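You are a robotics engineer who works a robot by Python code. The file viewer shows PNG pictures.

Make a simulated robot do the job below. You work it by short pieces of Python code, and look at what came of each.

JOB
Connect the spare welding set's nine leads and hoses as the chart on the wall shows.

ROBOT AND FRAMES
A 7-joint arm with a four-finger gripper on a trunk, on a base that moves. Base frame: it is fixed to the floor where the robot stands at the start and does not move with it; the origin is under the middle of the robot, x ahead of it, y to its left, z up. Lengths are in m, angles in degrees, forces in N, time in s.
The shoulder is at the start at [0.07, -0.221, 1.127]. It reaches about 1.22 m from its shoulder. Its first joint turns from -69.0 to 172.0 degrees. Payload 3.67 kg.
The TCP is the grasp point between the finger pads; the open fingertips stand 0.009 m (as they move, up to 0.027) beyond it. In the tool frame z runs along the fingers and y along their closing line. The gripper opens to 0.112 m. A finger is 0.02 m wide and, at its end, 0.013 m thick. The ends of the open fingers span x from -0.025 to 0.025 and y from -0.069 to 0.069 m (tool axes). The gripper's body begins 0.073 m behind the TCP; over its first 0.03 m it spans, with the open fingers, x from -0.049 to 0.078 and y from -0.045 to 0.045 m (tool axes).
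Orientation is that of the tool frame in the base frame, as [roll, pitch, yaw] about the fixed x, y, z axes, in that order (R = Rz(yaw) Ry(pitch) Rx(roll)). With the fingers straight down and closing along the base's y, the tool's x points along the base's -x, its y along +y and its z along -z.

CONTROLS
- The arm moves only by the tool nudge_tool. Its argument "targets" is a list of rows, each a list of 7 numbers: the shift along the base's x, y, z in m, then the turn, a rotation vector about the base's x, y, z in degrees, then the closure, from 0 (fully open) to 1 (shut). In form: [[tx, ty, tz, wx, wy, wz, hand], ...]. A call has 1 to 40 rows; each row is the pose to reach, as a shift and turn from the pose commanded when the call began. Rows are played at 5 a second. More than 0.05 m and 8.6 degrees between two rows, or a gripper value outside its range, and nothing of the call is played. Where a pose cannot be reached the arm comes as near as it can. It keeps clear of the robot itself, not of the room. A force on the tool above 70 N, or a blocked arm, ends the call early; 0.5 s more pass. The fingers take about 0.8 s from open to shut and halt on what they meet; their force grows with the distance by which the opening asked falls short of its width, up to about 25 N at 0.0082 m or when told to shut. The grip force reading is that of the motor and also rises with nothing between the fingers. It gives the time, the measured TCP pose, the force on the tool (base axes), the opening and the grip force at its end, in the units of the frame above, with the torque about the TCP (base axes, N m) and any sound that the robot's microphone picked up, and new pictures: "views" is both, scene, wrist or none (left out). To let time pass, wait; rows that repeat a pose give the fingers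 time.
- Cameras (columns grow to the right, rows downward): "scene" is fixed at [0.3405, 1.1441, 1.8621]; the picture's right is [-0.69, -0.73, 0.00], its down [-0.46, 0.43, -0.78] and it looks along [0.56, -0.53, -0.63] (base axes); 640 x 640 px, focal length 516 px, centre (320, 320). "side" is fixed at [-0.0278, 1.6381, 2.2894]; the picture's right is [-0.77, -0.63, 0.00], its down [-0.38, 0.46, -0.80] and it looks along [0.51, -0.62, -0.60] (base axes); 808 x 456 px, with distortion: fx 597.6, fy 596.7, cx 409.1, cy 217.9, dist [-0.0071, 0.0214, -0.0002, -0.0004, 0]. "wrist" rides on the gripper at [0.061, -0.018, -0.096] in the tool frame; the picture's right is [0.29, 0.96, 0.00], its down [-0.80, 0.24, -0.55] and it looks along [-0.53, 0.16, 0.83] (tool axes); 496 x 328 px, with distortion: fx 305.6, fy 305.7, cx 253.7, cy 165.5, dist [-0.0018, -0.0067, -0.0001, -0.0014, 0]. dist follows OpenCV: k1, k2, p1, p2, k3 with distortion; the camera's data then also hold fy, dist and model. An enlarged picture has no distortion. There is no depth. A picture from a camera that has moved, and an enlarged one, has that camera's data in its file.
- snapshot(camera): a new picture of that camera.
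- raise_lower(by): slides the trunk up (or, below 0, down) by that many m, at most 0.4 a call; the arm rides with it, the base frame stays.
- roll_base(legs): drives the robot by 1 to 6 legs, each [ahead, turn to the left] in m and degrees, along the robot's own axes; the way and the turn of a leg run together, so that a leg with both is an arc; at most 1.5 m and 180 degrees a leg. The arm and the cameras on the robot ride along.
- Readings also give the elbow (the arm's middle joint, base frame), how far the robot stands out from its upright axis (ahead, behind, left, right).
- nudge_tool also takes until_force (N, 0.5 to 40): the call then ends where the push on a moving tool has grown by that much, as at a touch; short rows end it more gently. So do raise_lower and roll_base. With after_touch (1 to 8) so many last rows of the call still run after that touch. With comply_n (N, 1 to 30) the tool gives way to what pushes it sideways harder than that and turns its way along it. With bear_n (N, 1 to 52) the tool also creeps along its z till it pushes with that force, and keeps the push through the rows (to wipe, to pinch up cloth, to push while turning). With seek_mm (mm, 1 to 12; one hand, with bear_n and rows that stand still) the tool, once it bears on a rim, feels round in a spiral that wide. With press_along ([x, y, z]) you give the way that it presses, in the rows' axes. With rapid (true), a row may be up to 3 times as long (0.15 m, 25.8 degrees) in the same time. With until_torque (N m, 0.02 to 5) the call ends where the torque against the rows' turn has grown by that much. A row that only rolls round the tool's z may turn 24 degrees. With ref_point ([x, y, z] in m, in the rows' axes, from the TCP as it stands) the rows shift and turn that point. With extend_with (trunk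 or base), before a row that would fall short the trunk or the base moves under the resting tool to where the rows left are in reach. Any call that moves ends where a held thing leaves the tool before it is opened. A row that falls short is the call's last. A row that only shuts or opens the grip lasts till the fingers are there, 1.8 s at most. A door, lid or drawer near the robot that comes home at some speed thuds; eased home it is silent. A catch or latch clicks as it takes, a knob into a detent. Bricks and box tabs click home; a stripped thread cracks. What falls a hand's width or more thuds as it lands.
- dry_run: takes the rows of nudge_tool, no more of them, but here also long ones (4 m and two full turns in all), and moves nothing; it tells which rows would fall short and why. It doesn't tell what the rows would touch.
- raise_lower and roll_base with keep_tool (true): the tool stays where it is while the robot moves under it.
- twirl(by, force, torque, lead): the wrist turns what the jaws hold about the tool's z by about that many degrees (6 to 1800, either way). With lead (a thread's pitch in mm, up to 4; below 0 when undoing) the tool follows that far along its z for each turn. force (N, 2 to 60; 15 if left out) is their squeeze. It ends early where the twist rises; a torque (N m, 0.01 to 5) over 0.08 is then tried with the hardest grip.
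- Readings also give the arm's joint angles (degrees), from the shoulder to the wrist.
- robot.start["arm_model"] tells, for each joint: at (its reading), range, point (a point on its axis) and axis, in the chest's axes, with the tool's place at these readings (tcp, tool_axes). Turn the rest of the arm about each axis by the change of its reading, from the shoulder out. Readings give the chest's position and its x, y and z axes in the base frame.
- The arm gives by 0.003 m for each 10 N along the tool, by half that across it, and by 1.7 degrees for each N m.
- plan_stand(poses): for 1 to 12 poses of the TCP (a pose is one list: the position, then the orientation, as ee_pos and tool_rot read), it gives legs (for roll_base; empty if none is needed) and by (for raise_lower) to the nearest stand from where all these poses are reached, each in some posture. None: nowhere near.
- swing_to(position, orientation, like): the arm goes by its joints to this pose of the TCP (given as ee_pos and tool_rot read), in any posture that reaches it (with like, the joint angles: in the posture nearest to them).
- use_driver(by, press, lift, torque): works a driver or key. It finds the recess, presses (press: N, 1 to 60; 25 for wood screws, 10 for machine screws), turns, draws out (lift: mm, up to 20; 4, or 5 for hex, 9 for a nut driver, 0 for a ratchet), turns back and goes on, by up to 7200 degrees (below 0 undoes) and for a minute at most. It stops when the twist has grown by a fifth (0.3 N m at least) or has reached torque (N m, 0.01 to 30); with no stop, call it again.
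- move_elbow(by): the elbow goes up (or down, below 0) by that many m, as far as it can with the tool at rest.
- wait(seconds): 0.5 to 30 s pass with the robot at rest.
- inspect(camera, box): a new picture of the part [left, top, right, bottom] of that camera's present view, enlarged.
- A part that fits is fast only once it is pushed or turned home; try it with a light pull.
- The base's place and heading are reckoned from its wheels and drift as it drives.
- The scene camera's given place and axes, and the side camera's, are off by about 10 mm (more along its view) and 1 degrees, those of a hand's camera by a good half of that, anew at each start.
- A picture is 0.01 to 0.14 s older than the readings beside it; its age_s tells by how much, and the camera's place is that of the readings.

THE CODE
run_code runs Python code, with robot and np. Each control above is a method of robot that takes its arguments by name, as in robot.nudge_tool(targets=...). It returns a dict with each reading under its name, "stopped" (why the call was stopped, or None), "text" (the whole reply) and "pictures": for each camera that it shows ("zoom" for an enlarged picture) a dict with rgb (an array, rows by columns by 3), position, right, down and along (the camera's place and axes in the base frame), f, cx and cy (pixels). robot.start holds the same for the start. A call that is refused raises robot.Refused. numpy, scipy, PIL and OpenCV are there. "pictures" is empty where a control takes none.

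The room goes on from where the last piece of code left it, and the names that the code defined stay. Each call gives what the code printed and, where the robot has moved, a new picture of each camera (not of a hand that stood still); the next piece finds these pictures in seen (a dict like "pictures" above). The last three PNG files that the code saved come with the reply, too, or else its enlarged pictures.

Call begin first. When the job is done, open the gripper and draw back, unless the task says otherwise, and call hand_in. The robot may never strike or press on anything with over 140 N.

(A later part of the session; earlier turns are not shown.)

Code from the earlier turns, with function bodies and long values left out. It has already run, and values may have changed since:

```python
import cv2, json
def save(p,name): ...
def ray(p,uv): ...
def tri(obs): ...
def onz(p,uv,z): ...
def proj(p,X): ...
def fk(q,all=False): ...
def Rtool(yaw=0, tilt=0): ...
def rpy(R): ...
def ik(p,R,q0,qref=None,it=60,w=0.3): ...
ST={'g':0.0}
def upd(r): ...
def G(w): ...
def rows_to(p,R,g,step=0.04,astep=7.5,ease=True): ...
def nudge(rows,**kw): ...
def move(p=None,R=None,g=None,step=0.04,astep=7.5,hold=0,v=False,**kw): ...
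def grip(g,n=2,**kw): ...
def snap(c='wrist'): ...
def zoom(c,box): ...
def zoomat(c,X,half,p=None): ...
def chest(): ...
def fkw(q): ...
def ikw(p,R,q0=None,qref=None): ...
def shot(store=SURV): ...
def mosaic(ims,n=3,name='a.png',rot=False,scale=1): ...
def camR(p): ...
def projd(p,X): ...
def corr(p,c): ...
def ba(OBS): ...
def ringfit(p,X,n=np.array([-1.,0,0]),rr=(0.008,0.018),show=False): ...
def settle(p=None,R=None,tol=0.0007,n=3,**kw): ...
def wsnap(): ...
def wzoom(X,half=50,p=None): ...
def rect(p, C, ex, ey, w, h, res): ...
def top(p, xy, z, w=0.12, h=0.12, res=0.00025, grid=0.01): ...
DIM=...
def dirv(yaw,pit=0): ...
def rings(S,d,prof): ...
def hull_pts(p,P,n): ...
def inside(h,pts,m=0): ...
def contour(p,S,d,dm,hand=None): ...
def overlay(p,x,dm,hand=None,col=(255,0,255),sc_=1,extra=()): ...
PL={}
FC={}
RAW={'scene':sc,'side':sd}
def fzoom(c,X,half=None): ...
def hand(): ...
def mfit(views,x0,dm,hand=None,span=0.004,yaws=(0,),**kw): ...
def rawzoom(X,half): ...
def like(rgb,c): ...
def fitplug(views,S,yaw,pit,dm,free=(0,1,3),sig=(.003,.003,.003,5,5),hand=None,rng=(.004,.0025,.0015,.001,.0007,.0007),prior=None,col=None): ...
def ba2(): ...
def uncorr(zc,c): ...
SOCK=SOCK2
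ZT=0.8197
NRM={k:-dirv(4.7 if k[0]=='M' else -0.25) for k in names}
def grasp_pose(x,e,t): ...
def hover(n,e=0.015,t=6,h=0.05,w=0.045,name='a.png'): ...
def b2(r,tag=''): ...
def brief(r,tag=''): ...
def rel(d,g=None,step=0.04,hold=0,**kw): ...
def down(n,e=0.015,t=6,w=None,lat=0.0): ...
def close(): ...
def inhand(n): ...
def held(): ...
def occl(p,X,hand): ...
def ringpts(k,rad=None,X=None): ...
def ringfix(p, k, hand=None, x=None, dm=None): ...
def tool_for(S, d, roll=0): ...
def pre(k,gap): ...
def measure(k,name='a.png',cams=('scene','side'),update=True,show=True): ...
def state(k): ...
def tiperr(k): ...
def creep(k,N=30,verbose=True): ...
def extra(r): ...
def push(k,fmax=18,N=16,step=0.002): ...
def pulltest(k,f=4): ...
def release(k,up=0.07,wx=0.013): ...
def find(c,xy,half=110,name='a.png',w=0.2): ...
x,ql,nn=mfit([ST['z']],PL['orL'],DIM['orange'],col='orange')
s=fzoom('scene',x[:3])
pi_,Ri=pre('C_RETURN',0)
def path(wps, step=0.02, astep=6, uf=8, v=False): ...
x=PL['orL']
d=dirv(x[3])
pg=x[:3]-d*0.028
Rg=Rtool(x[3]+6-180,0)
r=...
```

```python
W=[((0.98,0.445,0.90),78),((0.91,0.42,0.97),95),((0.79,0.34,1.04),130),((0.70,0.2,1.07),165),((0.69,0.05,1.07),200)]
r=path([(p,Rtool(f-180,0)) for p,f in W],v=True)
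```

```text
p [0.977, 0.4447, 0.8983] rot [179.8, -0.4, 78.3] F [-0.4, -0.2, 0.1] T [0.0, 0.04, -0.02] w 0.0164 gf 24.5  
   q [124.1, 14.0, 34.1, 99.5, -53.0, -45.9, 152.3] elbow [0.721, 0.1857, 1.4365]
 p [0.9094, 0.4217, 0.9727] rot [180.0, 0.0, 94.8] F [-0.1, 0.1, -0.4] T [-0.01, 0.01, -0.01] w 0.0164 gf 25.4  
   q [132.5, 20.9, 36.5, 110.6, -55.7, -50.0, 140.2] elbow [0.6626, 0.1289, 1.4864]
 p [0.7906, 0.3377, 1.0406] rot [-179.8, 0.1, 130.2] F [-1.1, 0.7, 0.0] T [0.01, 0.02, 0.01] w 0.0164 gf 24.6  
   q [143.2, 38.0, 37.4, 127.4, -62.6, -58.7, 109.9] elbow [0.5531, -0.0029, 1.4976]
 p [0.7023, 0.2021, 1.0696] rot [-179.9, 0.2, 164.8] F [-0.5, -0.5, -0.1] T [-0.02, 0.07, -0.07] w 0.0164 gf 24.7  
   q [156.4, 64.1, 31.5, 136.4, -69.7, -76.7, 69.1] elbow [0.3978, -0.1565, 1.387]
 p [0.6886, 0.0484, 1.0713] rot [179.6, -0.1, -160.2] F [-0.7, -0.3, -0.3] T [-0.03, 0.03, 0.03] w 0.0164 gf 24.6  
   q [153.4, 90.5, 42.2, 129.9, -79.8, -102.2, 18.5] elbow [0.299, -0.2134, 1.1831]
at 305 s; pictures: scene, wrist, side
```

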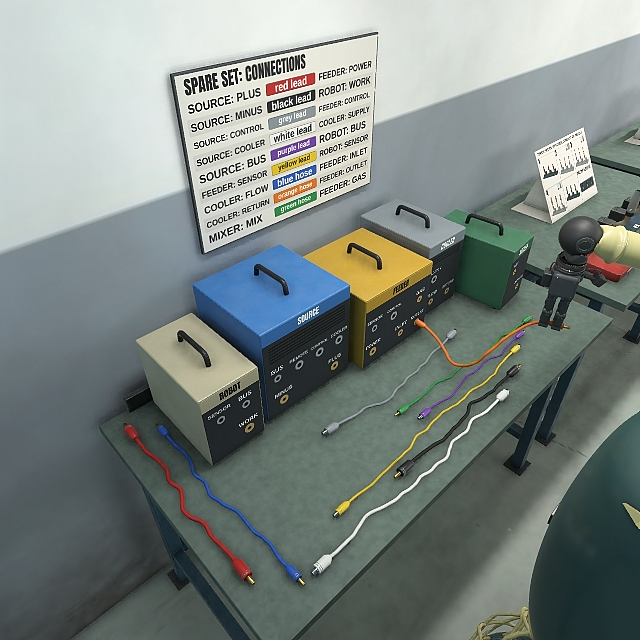

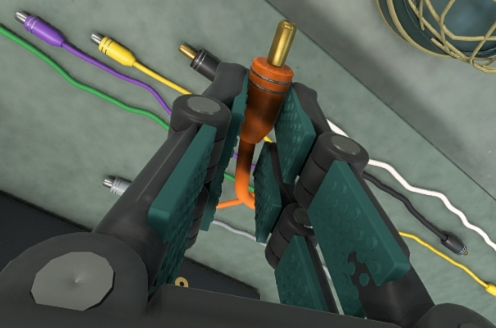

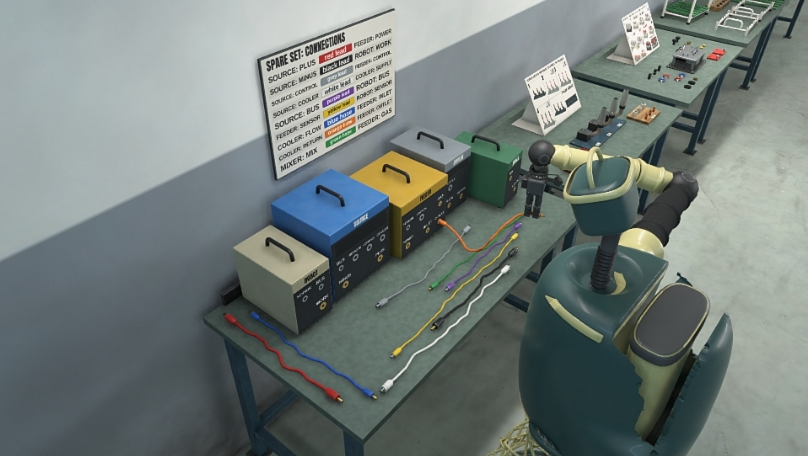

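```python
W=[((0.73,-0.07,1.04),240),((0.82,-0.09,0.98),285),((0.91,-0.09,0.92),325),((0.945,-0.095,0.875),340)]
r=path([(p,Rtool(f-180,0)) for p,f in W],v=True)
if not r['stopped']:
    r=move([0.945,-0.095,0.8505],step=0.003,until_force=3,hold=1);b2(r)
    r=grip(G(0.028),3);b2(r)
    s=fzoom('scene',ST['p']);save(s,'a.png')
```

```text
p [0.7284, -0.0691, 1.0388] rot [-179.9, 0.1, -119.8] F [-0.1, 1.1, -1.3] T [-0.02, 0.01, 0.02] w 0.0164 gf 24.6  
   q [151.6, 94.7, 41.3, 117.3, -87.9, -103.2, -37.8] elbow [0.2826, -0.2116, 1.1481]
 p [0.8221, -0.0893, 0.9799] rot [-180.0, -0.2, -74.8] F [-0.3, -0.2, -0.5] T [-0.03, -0.02, -0.01] w 0.0164 gf 24.8  
   q [144.3, 80.1, 32.9, 105.6, -83.3, -84.8, -86.6] elbow [0.3566, -0.2024, 1.2392]
 p [0.9121, -0.0908, 0.9204] rot [-180.0, 0.2, -35.2] F [-0.2, -0.7, 0.2] T [0.06, 0.0, 0.03] w 0.0164 gf 25.4  
   q [128.0, 67.5, 36.2, 93.5, -76.7, -71.9, -130.0] elbow [0.4591, -0.1724, 1.2861]
 p [0.9446, -0.0941, 0.8716] rot [-179.9, -0.4, -19.9] F [-0.1, -1.3, -0.6] T [-0.01, 0.0, 0.0] w 0.0164 gf 24.6  
   q [120.9, 63.4, 37.1, 88.1, -74.8, -66.0, -147.3] elbow [0.5012, -0.1564, 1.2821]
 p [0.9435, -0.0963, 0.8541] rot [-179.9, -0.4, -19.9] F [-0.8, -1.1, -0.4] T [-0.02, -0.01, -0.01] w 0.0164 gf 24.9  
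 p [0.944, -0.0964, 0.8549] rot [-179.8, -0.4, -19.9] F [0.18, -0.31, -0.21] T [-0.02, 0.0, 0.02] w 0.0285 gf 0.2
at 327 s; pictures: scene, wrist, side, a.png
```

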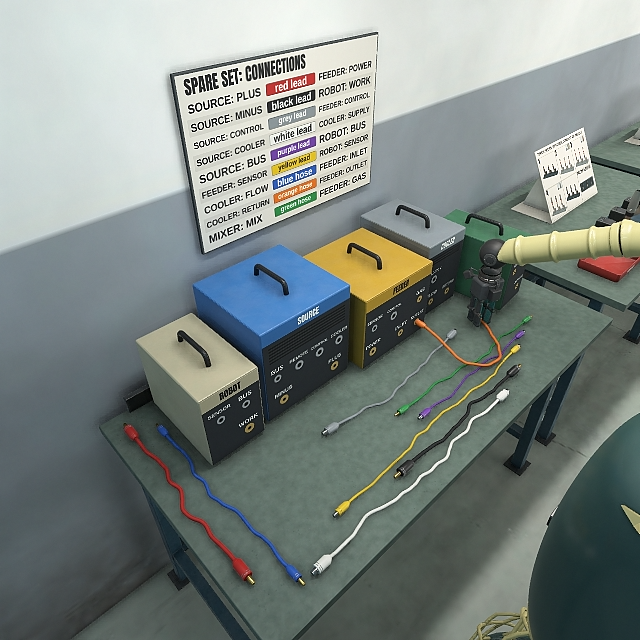

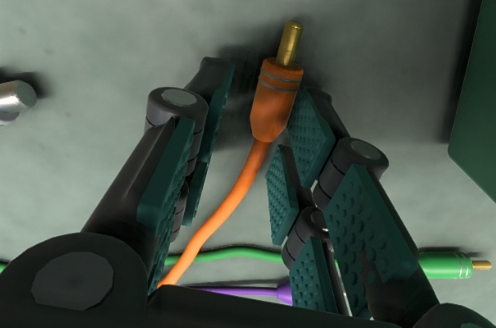

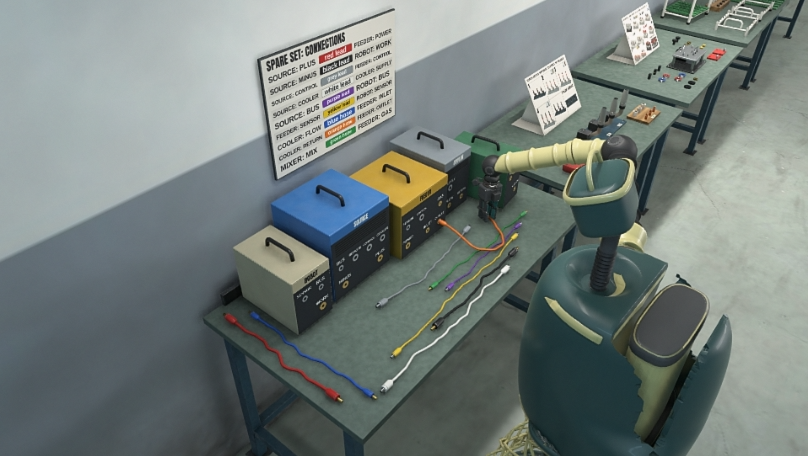

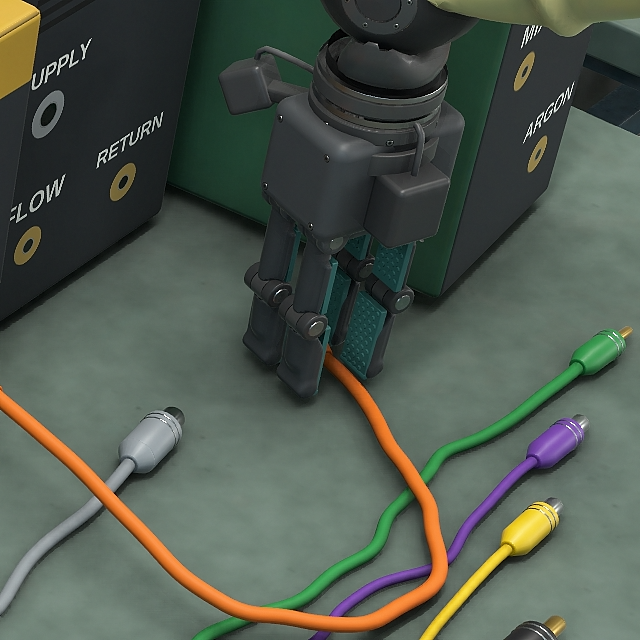

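```python
r=rel([0,0,0.06],step=0.01);r=move([0.86,-0.02,1.0],Rtool(140,0));r=move(R=Rtool(60,0));r=move(R=Rtool(0,0));r=move([0.92,-0.10,0.95],Rtool(-15,0),G(0.06),hold=2);brief(r)
z=find('orange',(0.96,-0.11))
```

```text
p [0.9204, -0.099, 0.952] rot [179.7, -0.2, 165.2] F [0.4, -0.28, -0.16] T [-0.03, 0.01, 0.03] w 0.0606 gf 0.1  
   q [135.2, 63.5, 27.7, 91.4, -70.6, -70.5, 26.4] elbow [0.4671, -0.1571, 1.325]
at 335 s; pictures: scene, wrist, side, a.png
```

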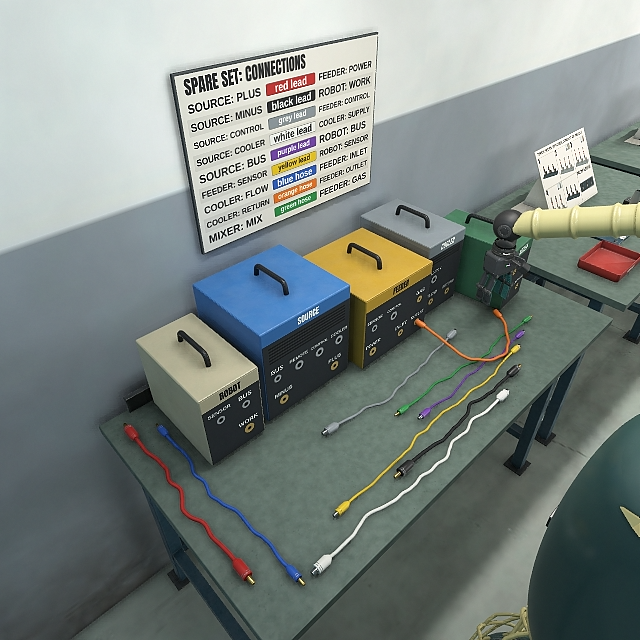

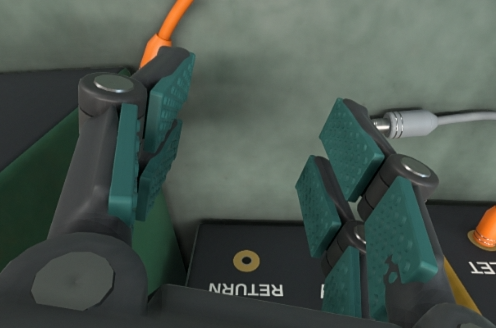

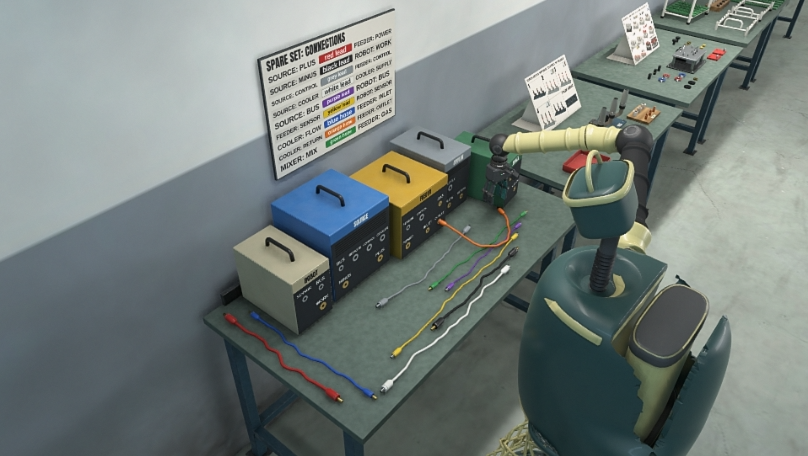

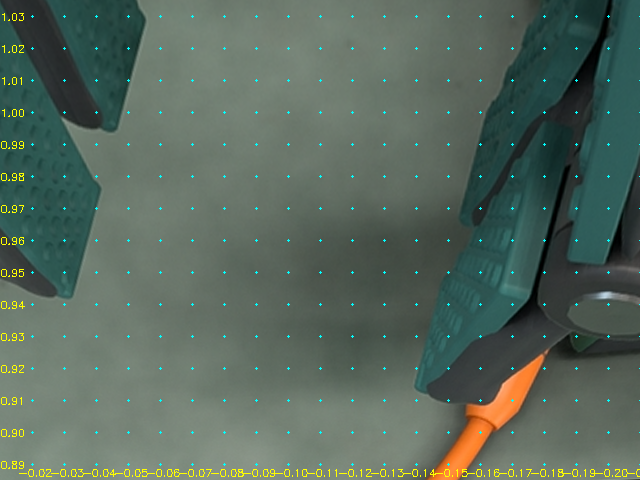

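```python
r=move([0.85,-0.14,0.96],Rtool(-30,0),G(0.06),hold=2)
z=find('orange',(0.91,-0.175),half=100,w=0.16)
s=fzoom('scene',[0.92,-0.18,0.85]);save(s,'b.png')
x,ql,nn=mfit([z],np.array([0.93,-0.178,0.8284,-32,0]),DIM['orange'],col='orange',hand=hand());print(x,ql,nn)
x,ql,nn=fitplug([z,s],x[:3],x[3],0,DIM['orange'],free=(0,1,2,3,4),col='orange',hand=hand());print(x,ql,nn)
p=wsnap();n=NRM['M_MIX'];e1=np.cross([0,0,1],n)
im=rect(p,SOCK['M_MIX']+[0,0,-0.04],e1,[0,0,-1],0.2,0.24,0.0005)
for a in np.arange(-0.09,0.1,0.01): cv2.line(im,(int(200+a/0.0005),235),(int(200+a/0.0005),245),(0,255,255),1)
save(im,'c.png')
```

```text
[  0.9332  -0.1753   0.8284 -26.0538   0.    ] 0.9536423841059603 [151]
[  0.9323  -0.1751   0.8294 -26.3236   0.0982] 0.94 [151, 149]
at 336 s; pictures: scene, wrist, side, a.png, b.png, c.png
```

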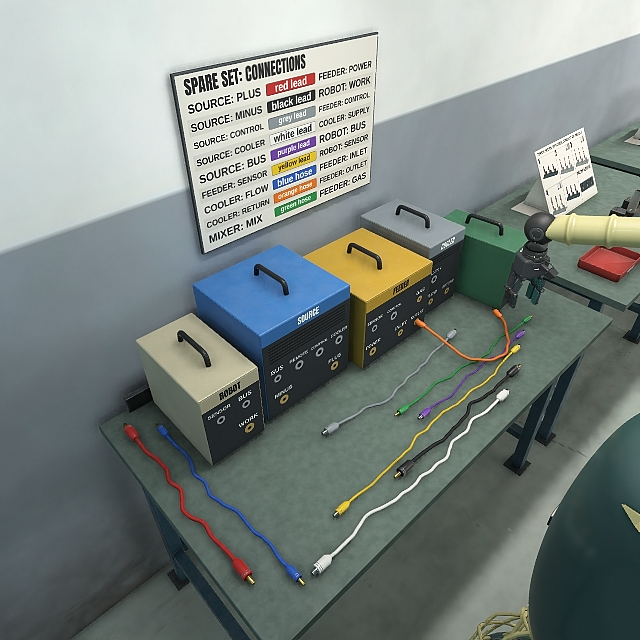

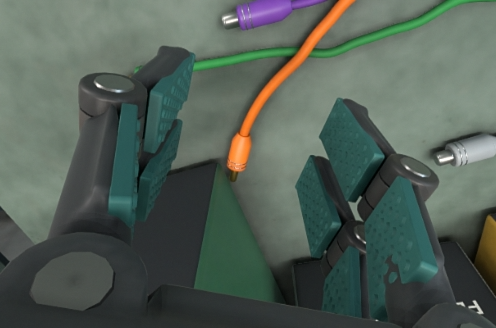

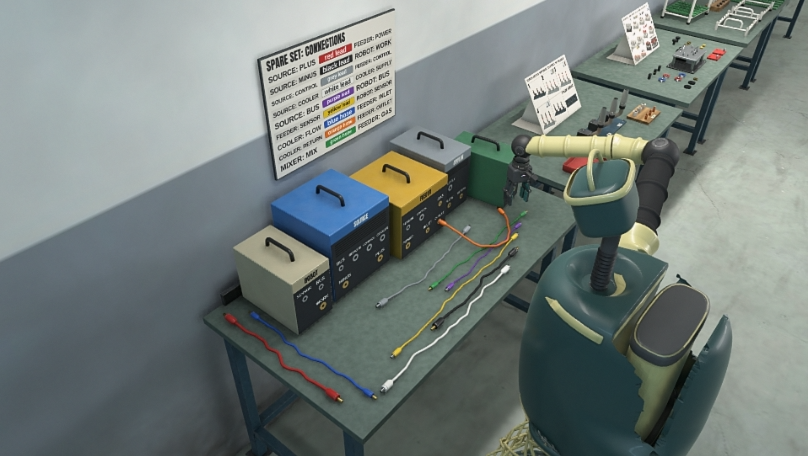

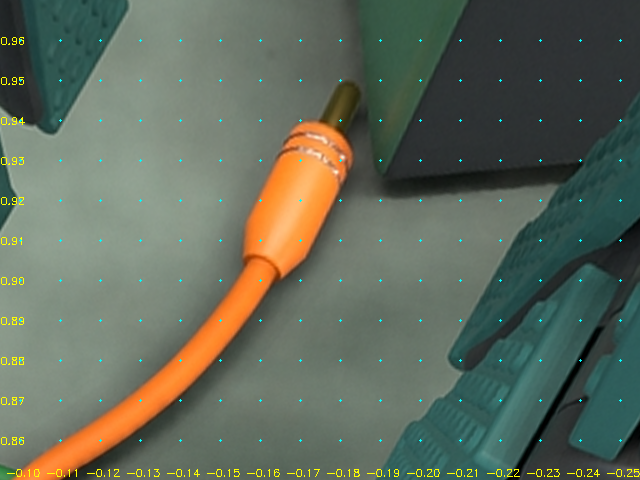

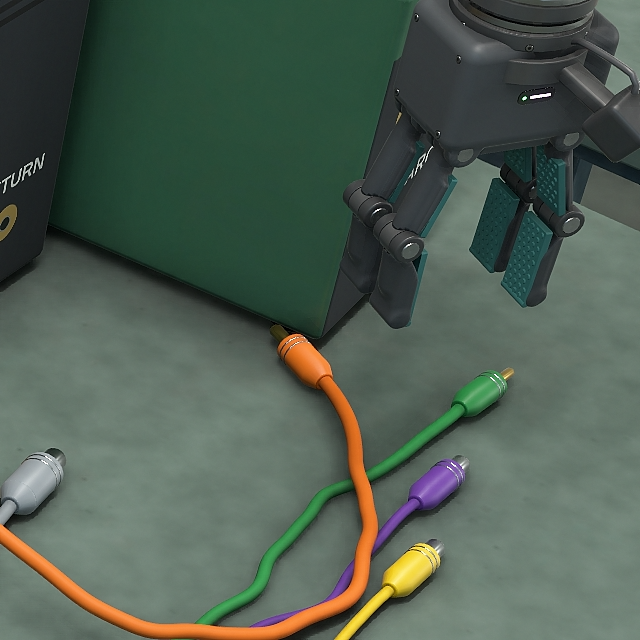

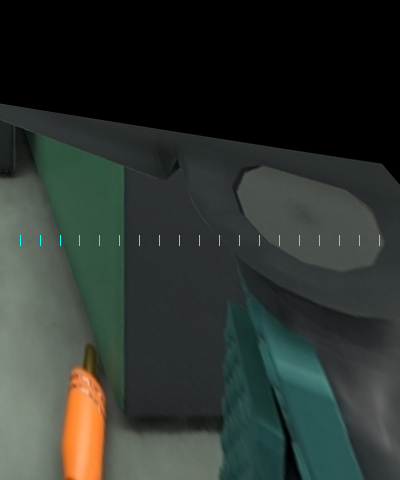

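```python
PL['orL']=np.array([0.9328,-0.1752,0.8284,-26.2,0])
xg=PL['orL'].copy();pg,_=grasp_pose(xg,0.016,7);Rg=Rtool(-28,7);d=dirv(-26.2);pg=pg+np.array([0.438,0.899,0])*0.0008
r=move(pg-d*0.015+[0,0,0.06],Rg,G(0.033),step=0.02);r=settle(pg-d*0.007+[0,0,0.025],Rg,step=0.01)
r=move(pg-d*0.007+[0,0,0.005],Rg,step=0.004,until_force=3,hold=1);b2(r)
r=move(pg+[0,0,0.004],Rg,step=0.002,until_force=3,hold=1);b2(r);print(ST['p']-pg)
z=wzoom(xg[:3]-d*0.012,65);x,ql,nn=fitplug([z],xg[:3],xg[3],0,DIM['orange'],col='orange',hand=hand());print(x,ql,nn)
s=fzoom('scene',[0.92,-0.18,0.88]);mosaic([overlay(z,x,DIM['orange'],hand(),sc_=1.3),s['rgb'][60:500]],2,'a.png')
```

```text
p [0.8872, -0.1493, 0.8549] rot [-180.0, 6.8, 152.0] F [0.3, 0.1, 0.8] T [0.03, 0.01, -0.01] w 0.0335 gf 0.1  
 p [0.8933, -0.157, 0.8552] rot [180.0, 7.2, 152.1] F [0.3, 0.0, 0.9] T [0.05, -0.01, -0.05] w 0.0335 gf 0.1  
[-0.0006 -0.0018  0.0049]
[  0.9317  -0.1747   0.8284 -26.6646   0.    ] 0.8732560150626253 [140]
at 344 s; pictures: scene, wrist, side, a.png
```

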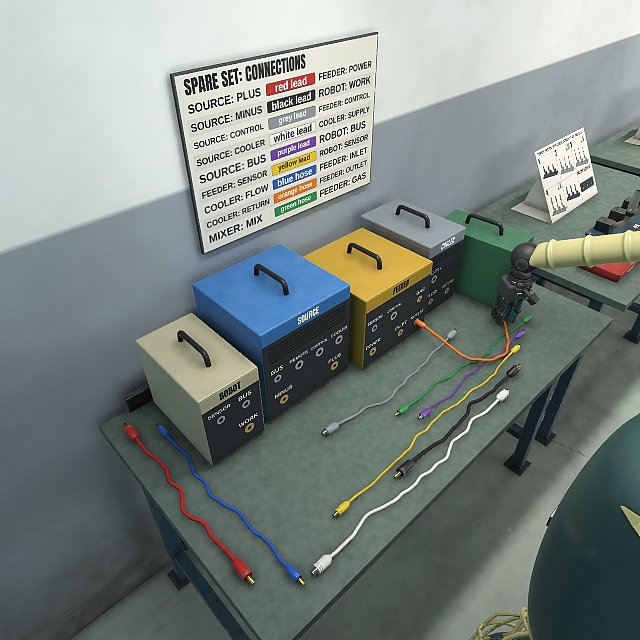

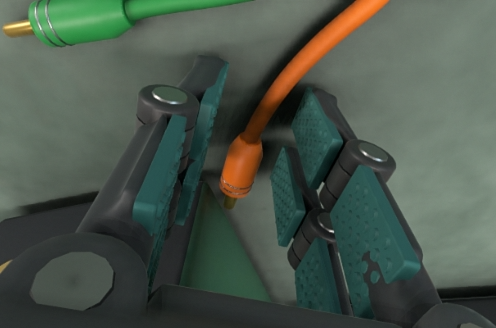

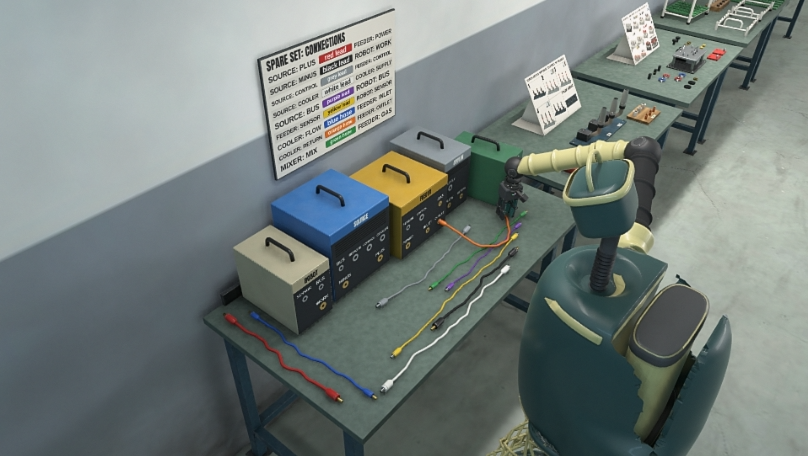

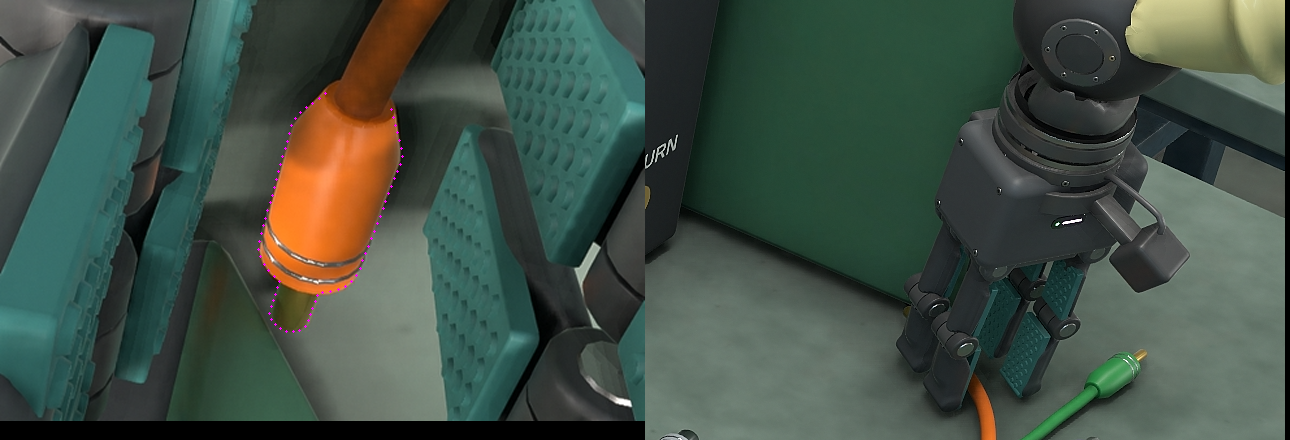

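```python
PL['orL']=x
r=rel([0.0005,0.0025,-0.001],hold=1);r=rel([0,0,-0.008],step=0.0012,until_force=2.5);b2(r,'touch');upd(robot.wait(seconds=0.5))
r=close();inhand('orL')
r=rel([-0.008,0.012,0.012],step=0.004,until_force=6);b2(r)
r=path([((0.90,-0.11,0.90),Rtool(-10,7))]);b2(r)
p,R=pre('C_RETURN',0.012);r=path([(p,R)]);r=settle(p,R);b2(r)
x=measure('C_RETURN')
```

```text
touch p [0.8951, -0.1541, 0.8502] rot [180.0, 7.2, 152.1] F [0.5, -0.3, 0.7] T [0.01, 0.01, -0.01] w 0.0335 gf 0.0 STOP:stopped in row 3: the force on the tool changed by as much as was aske 
closed p [0.8953, -0.1542, 0.8508] rot [179.9, 7.2, 152.0] F [0.07, -0.09, 0.19] T [0.0, 0.0, -0.03] w 0.0163 gf 24.7  
local [-0.0386 -0.001   0.0275] [-0.9918  0.0231  0.1253]
 p [0.8885, -0.1434, 0.8628] rot [179.9, 7.3, 152.0] F [0.3, 0.3, 0.1] T [0.0, -0.03, -0.02] w 0.0163 gf 25.2  
 p [0.8981, -0.1103, 0.8995] rot [179.9, 6.7, 170.0] F [-0.2, -0.1, 0.4] T [-0.02, 0.0, -0.01] w 0.0163 gf 24.3  
 p [1.005, -0.0997, 0.8975] rot [-179.9, 7.2, 179.7] F [0.9, -0.6, 0.1] T [0.03, -0.01, 0.02] w 0.0163 gf 24.7  
  ring [-0.  -0.8  1.3] 34;  ring [0.  1.  0.6] 51;  ring [0.  1.2 0.7] 38;
  plug [ 1.0462 -0.1014  0.8758 -0.1756 -0.1339] vs held [-0.0006 -0.0015  0.0006  0.1369 -0.1317] q 0.98 [64, 62, 57] | tip gap 12.3 side -2.0 up 0.3 mm yaw 0.1 pitch -0.1
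  local [-0.0382 -0.0015  0.0268] [-0.9918  0.0024  0.1276]
at 359 s; pictures: scene, wrist, side, a.png
```

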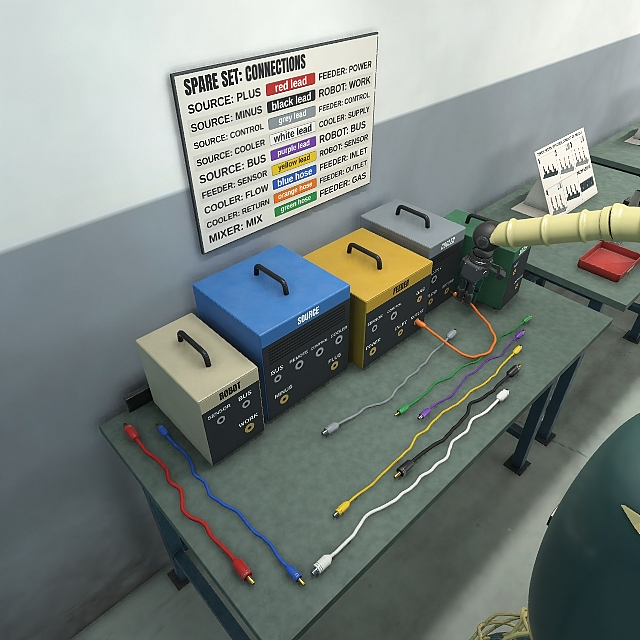

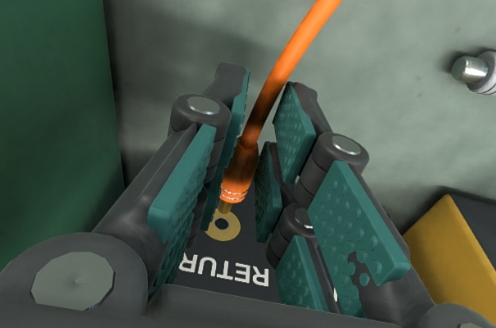

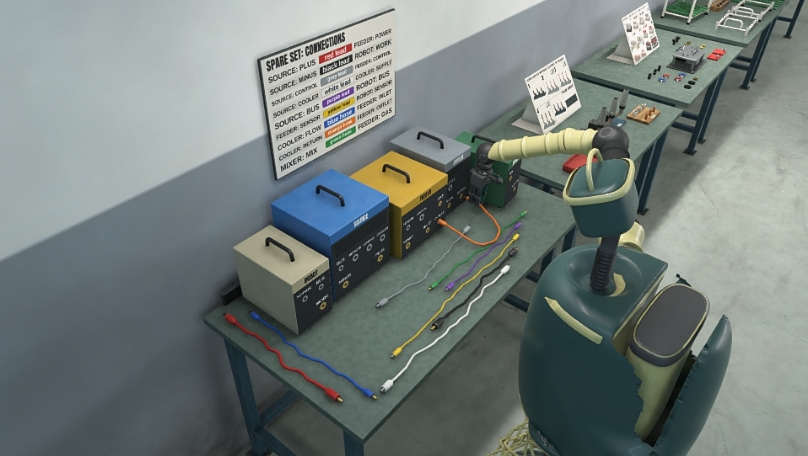

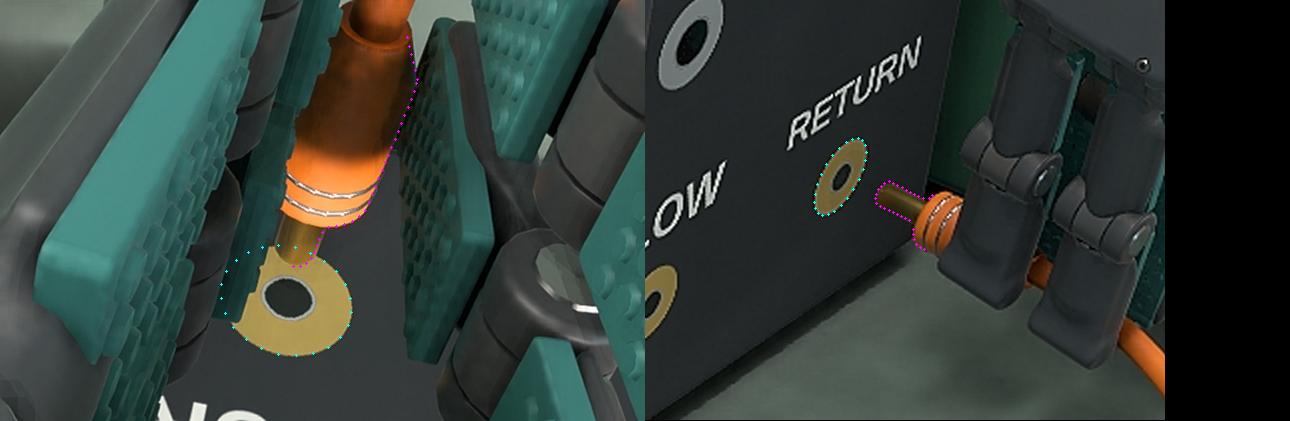

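```python
def push(k,fmax=24,N=24,step=0.002):
    n=-NRM[k];log=[];snapd=False
    r=upd(robot.wait(seconds=0.5))
    for i in range(N):
        F=np.array(r.get('mean force',r['force']))+[0,0,0.4];fa=-F@n;Fl=F+fa*n
        if fa>fmax or (snapd and (fa>14 or i>snapd+1)):break
        c=Fl*0.00012*(np.linalg.norm(Fl)>1.5)
        st=min(step,max(0.0007,(fmax+2-fa)*0.00015))*(0.5 if snapd else 1)
        r=rel(n*st+c,step=0.001,hold=2)
        x=held();e=x[:3]-SOCK[k];F=r.get('mean force',r['force'])
        log.append('%.1f(%.1f,%.1f)F(%.0f,%.0f,%.0f)%s'%(-e@n*1000,e[1]*1000,e[2]*1000,*F,extra(r) or ''))
        if 'snap' in str(r.get('heard')):snapd=i+1
        if r['stopped'] or -e@n<-0.004:break
    print('push',' '.join(log));return bool(snapd)
def enter(k,tries=4):
    n=-NRM[k]
    p,R=pre(k,0.005);r=settle(p,R,step=0.003,tol=0.001,n=2)
    x=measure(k,show=False)
    for t in range(tries):
        r=creep(k);gap,lat=tiperr(k)
        if gap<-0.0022:return True
        r=rel(-n*0.004,step=0.002,hold=1);x=measure(k,show=False)
    return False
DONE=['F_OUTLET']
def insert(k,up=0.07,fmax=24):
    if not enter(k):print('NOT ENTERED');measure(k,update=False);return False
    ok=push(k,fmax=fmax);x=measure(k,update=False,name='b.png')
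    if not ok:print('NO SNAP');return False
    if not pulltest(k):print('PULL FAILED');return False
    release(k,up);DONE.append(k);print('done',DONE);return True
insert('C_RETURN')
```

```text
ring [0.  1.  0.2] 40;  ring [0.  1.  0.6] 51;  ring [0.  1.3 0.8] 30;
  plug [ 1.0539 -0.0979  0.8741 -0.4279 -0.2813] vs held [ 0.0021  0.0006  0.0001 -0.265  -0.2476] q 0.96 [65, 70, 63] | tip gap 4.6 side 1.4 up -1.5 mm yaw -0.2 pitch -0.3
  local [-0.0403 -0.0009  0.0269] [-0.9913 -0.0022  0.1319]
2.7(-0.3,-0.9)F-0 1.2(1.0,0.9)F-0 1.2(1.0,0.8)F0 1.8(1.3,0.6)F0 0.5(-0.6,-1.0)F-0 1.0(-0.8,-1.1)F-0 3.1(0.3,0.2)F-0 0.6(-0.5,-0.5)F1 -0.8(0.8,0.2)F-0 -2.5(-0.5,1.0)F-0 -1.2(0.5,-0.4)F-2 -4.8(0.8,-1.2)F-3
push 10.6(-0.3,0.5)F(-5,2,-1) 9.0(0.9,0.3)F(-3,1,-1) 5.9(-0.7,0.7)F(-4,1,-1) 3.6(-0.0,-0.1)F(-8,-1,-0) 3.3(0.1,0.4)F(-13,-1,0) 0.4(0.5,-1.5)F(-12,-1,0) -0.0(0.7,-1.1)F(-11,2,-2){'heard': 'snap'} -0.2(0.0,-0.3)F(-11,1,-2) -0.5(-0.1,-0.2)F(-16,1,-0)
  ring [0.  0.6 0.9] 27;  ring [0.  0.8 0.8] 22;  ring None 0;
  plug [ 1.0754 -0.0997  0.8758 -0.7921  4.3591] vs held [ 0.0003 -0.0001  0.0004  0.049   5.2401] q 0.94 [49, 31, 25] | tip gap -16.8 side -0.3 up 1.4 mm yaw -0.5 pitch 4.4
pull -0.5 F-11 | -0.5 F-2 | -0.5 F1 | -0.5 F1 | -0.5 F4
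released p [1.0052, -0.0994, 0.9716] rot [-179.9, 7.6, 179.4] F [0.3, 0.3, 0.5] T [0.06, 0.0, -0.01] w 0.0312 gf 0.0  
done ['F_OUTLET', 'C_RETURN']
at 389 s; pictures: scene, wrist, side, b.png
```

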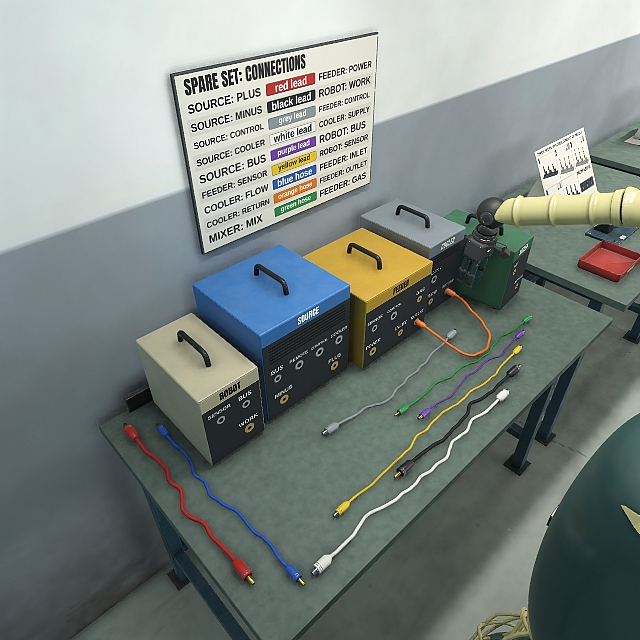

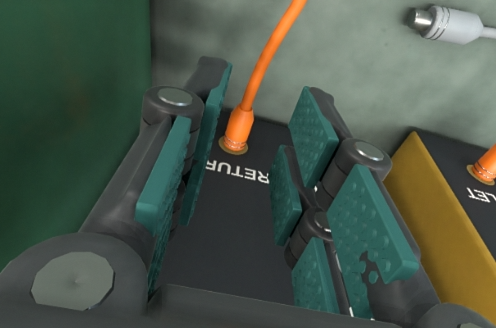

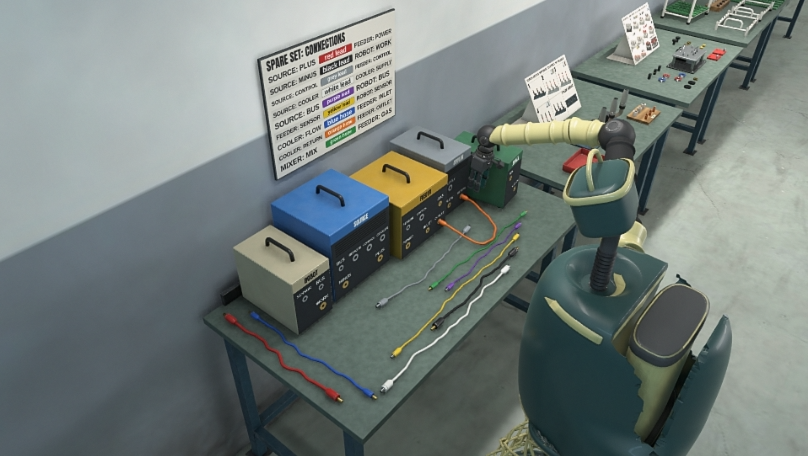

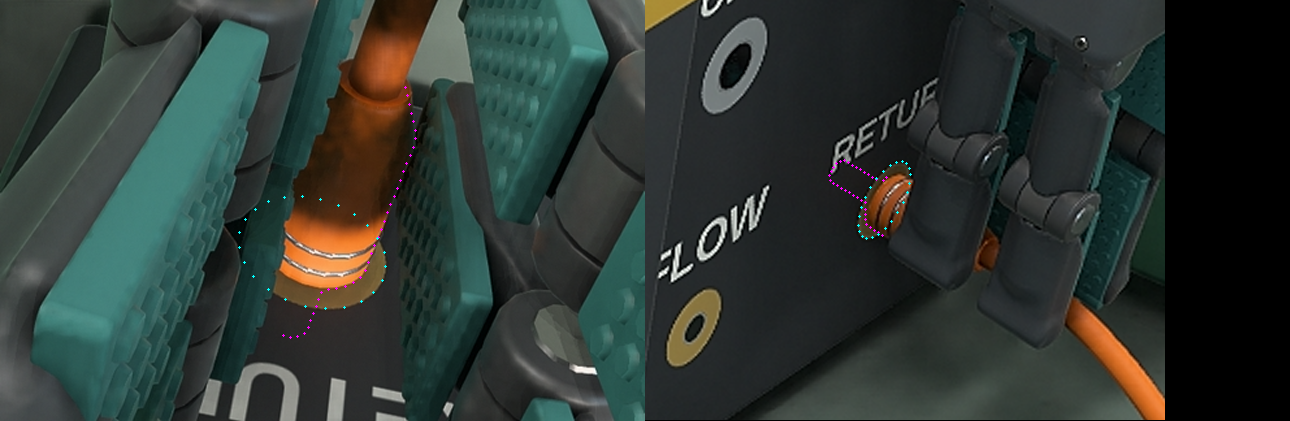

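```python
r=move([0.9,-0.08,1.06],Rtool(0,0));r=move([0.78,-0.12,1.08],Rtool(0,0),hold=1)
def tmap(name='a.png',x0=0.64,x1=1.10,y0=-0.44,y1=0.99,res=0.001,cam='scene',z=None):
    z=ZT+0.005 if z is None else z
    W=int((y1-y0)/res);H=int((x1-x0)/res);out=np.zeros((H,W,3),np.uint8);n=max(1,int(round((y1-y0)/0.36)));xs=x1-np.arange(H)*res
    base=corr(RAW[cam],FC[cam])
    for i in range(n):
        c0,c1=W*i//n,W*(i+1)//n;ys=y1-np.arange(c0,c1)*res
        P=np.stack([*np.meshgrid(xs,ys,indexing='ij'),np.full((H,len(ys)),z)],-1).reshape(-1,3)
        uv=projd(base,P[::97]);lo=uv.min(0)-4;hi=uv.max(0)+4;Hh,Ww=base['rgb'].shape[:2]
        p=corr(zoom(cam,[max(lo[0],0),max(lo[1],0),min(hi[0],Ww),min(hi[1],Hh)]),FC[cam])
        uv=projd(p,P).reshape(H,len(ys),2).astype(np.float32);out[:,c0:c1]=cv2.remap(p['rgb'],uv[...,0],uv[...,1],cv2.INTER_LINEAR)
    for x in np.arange(np.ceil(x0*20),x1*20)/20:
        v=int((x1-x)/res);cv2.putText(out,'%.2f'%x,(0,v+4),0,0.4,(255,255,0),1)
        for y in np.arange(np.ceil(y0*20),y1*20)/20: cv2.circle(out,(int((y1-y)/res),v),1,(0,255,255),-1)
    for y in np.arange(np.ceil(y0*10),y1*10)/10: cv2.putText(out,'%.1f'%y,(int((y1-y)/res)-12,H-3),0,0.4,(255,255,0),1)
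    save(out,name)
tmap(x1=1.32)
```

```text
at 392 s; pictures: scene, wrist, side, a.png
```

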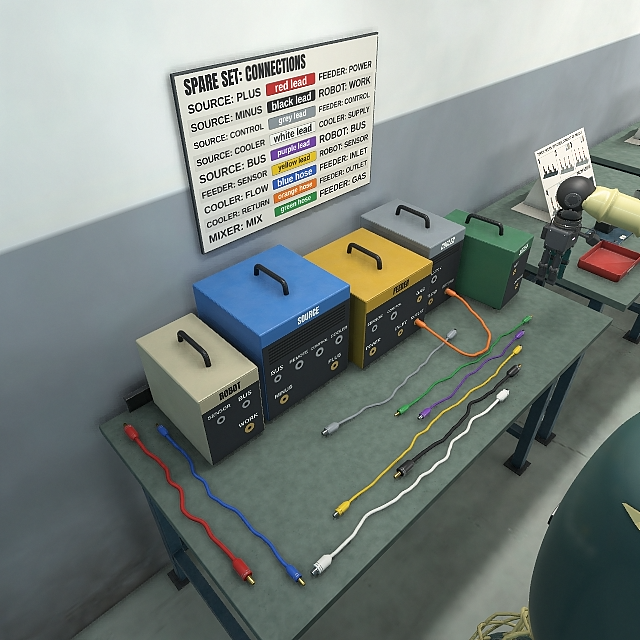

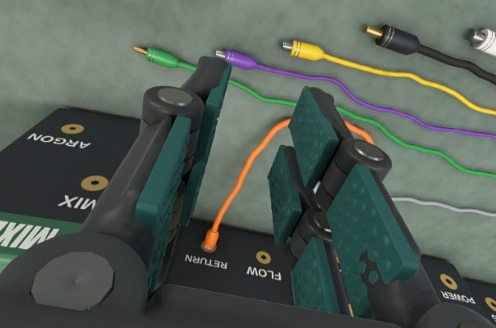

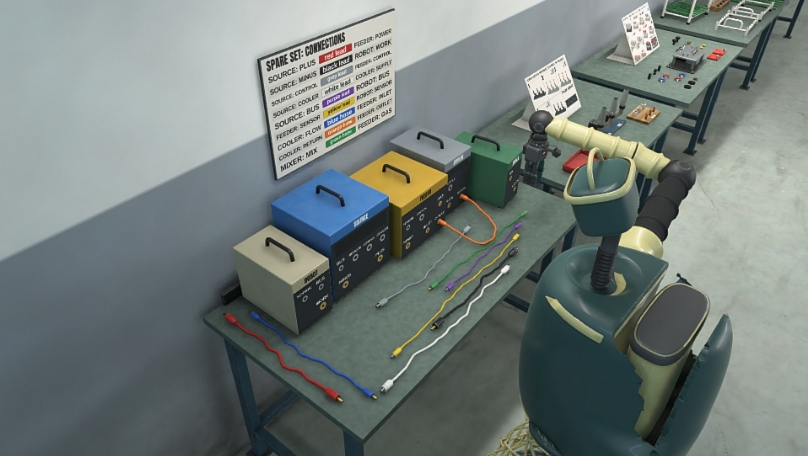

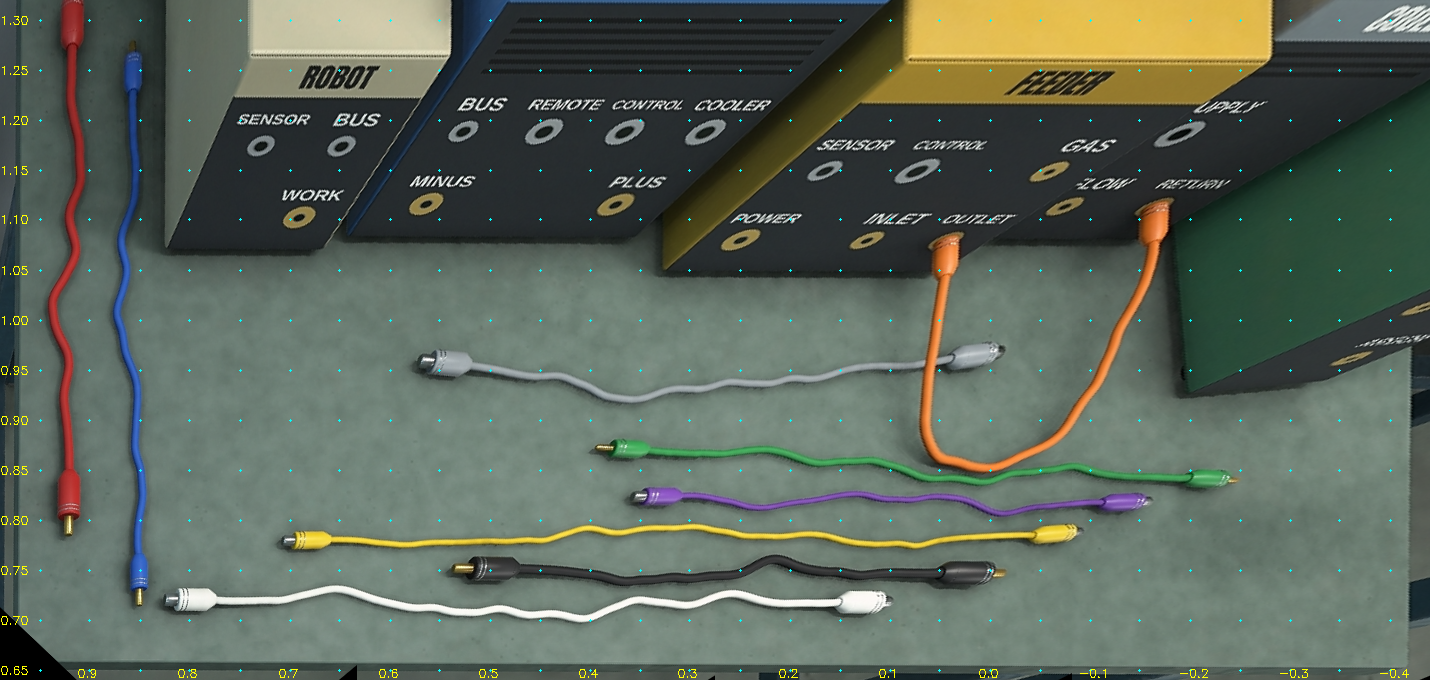

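```python
r=move([0.82,0.3,1.08],Rtool(0,0));r=move([0.80,0.7,1.0],Rtool(90,0),G(0.045));r=move([0.78,0.84,0.96],Rtool(175,6));brief(r)
def pick(n,e=0.0155,t=6.5,w=None,lat=0.0,lift=0.02):
    r=down(n,e=e,t=t,w=w,lat=lat)
    p,R=grasp_pose(PL[n],e,t)
    if ST['p'][2]-p[2]>0.003: print('TOO HIGH',ST['p']-p);return False
    r=close();inhand(n)
    if abs(r['grip_width']-2*DIM[ST['col']][0])>0.003: print('BAD WIDTH');return False
    r=rel([0,0,lift],step=0.006,hold=1);b2(r,'lifted');return True
x=hover('blueN',t=6.5)
pick('blueN')
```

```text
p [0.7797, 0.8388, 0.9593] rot [179.9, 6.3, -5.0] F [0.2, -0.2, 1.0] T [-0.03, 0.05, -0.04] w 0.0444 gf 0.1  
   q [102.7, -4.9, 78.5, 93.6, -71.4, -76.2, -83.0] elbow [0.7947, 0.3679, 1.2819]
fit [  0.7295   0.8518   0.8284 180.9874   0.    ] change [ 0.0001 -0.0009  0.      0.2178  0.    ] 0.91 [149] q [ 98.6  -7.4  75.9  91.8 -74.5 -74.2 -88. ]
touch p [0.7727, 0.8533, 0.8495] rot [-180.0, 6.3, 1.3] F [-0.4, 0.1, 1.3] T [0.0, -0.03, 0.04] w 0.0306 gf 0.2 STOP:stopped in row 8: the force on the tool changed by as much as was aske 
rest p [0.7727, 0.8533, 0.8496] rot [-180.0, 6.3, 1.3] F [-0.17, -0.08, 0.73] T [-0.05, -0.04, 0.0] w 0.0306 gf 0.1  
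off [ 0.0002  0.0007 -0.0006]
closed p [0.7729, 0.8533, 0.8495] rot [-179.4, 6.7, 1.2] F [0.15, 0.02, 0.48] T [-0.03, 0.01, 0.03] w 0.017 gf 25.5  
local [-0.0407  0.0008  0.026 ] [-0.9932 -0.0025  0.1167]
lifted p [0.774, 0.8539, 0.8709] rot [-179.5, 6.6, 1.2] F [0.1, -0.7, 0.2] T [0.01, 0.0, 0.0] w 0.017 gf 24.6
at 414 s; pictures: scene, wrist, side, a.png
```

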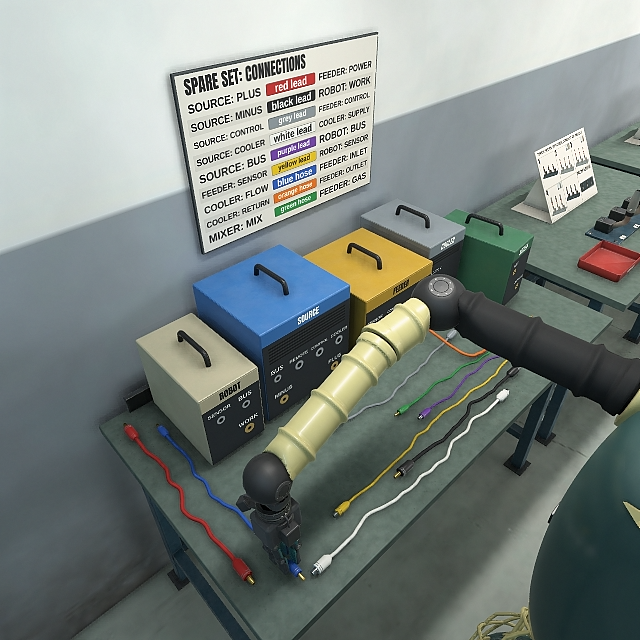

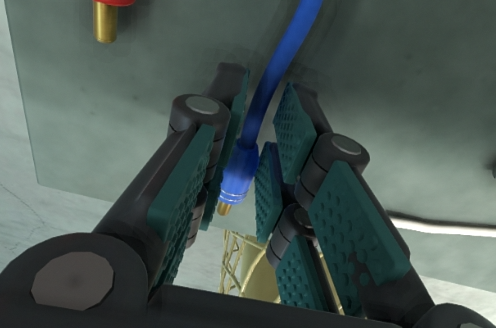

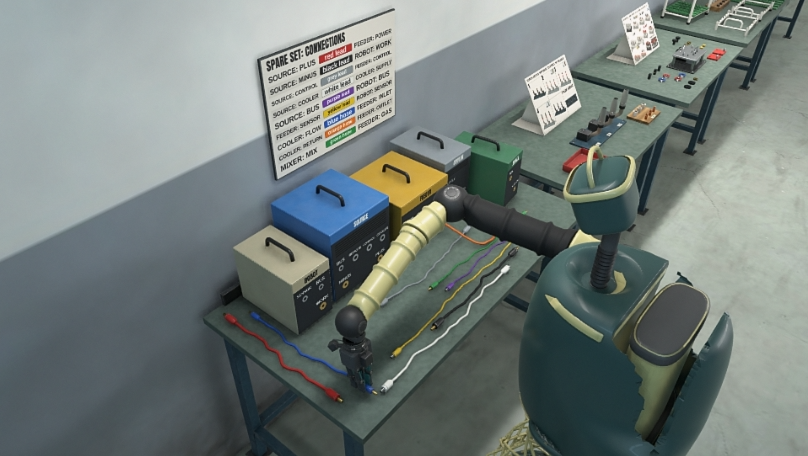

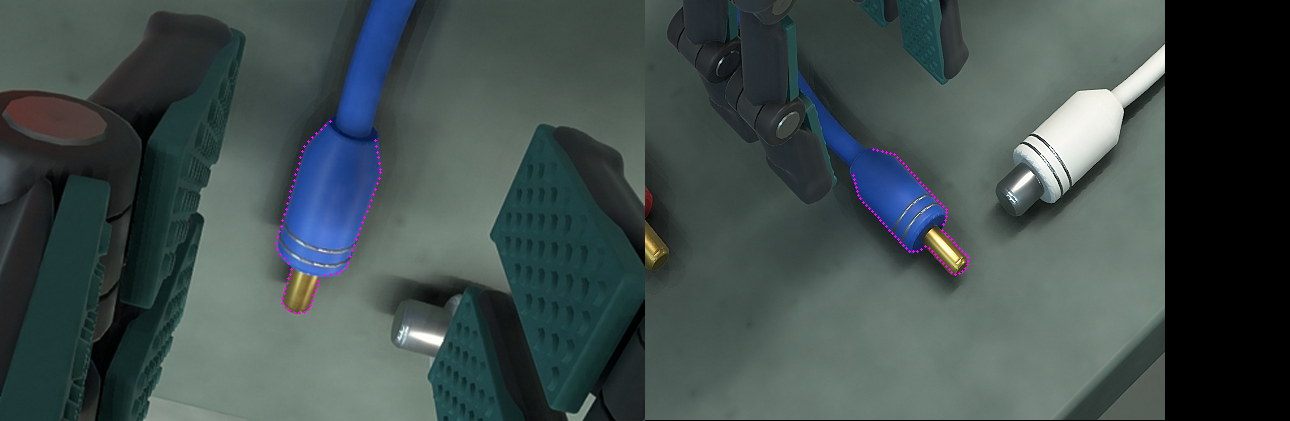

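```python
r=path([((0.78,0.853,1.0),ST['R']),((0.79,0.853,1.16),ST['R'])]);brief(r)
r=upd(robot.raise_lower(by=0.19,until_force=8));brief(r);print(r['trunk travel left (down, up)'])
r=upd(robot.wait(seconds=2))
```

```text
p [0.7911, 0.851, 1.1594] rot [-179.6, 6.6, 1.1] F [0.2, -0.7, 0.5] T [0.0, 0.03, -0.01] w 0.017 gf 24.6  
   q [111.4, -5.2, 90.0, 86.1, -61.9, -89.3, -92.5] elbow [0.7711, 0.3733, 1.3702]
 p [0.792, 0.8512, 1.3496] rot [-179.6, 6.6, 1.1] F [-0.1, -0.2, -1.3] T [0.01, 0.03, 0.01] w 0.017 gf 24.7  
   q [111.4, -5.2, 90.0, 85.9, -61.9, -89.5, -92.7] elbow [0.7712, 0.3733, 1.5588]
[-0.82, 0.02]
at 441 s; pictures: scene, wrist, side
```

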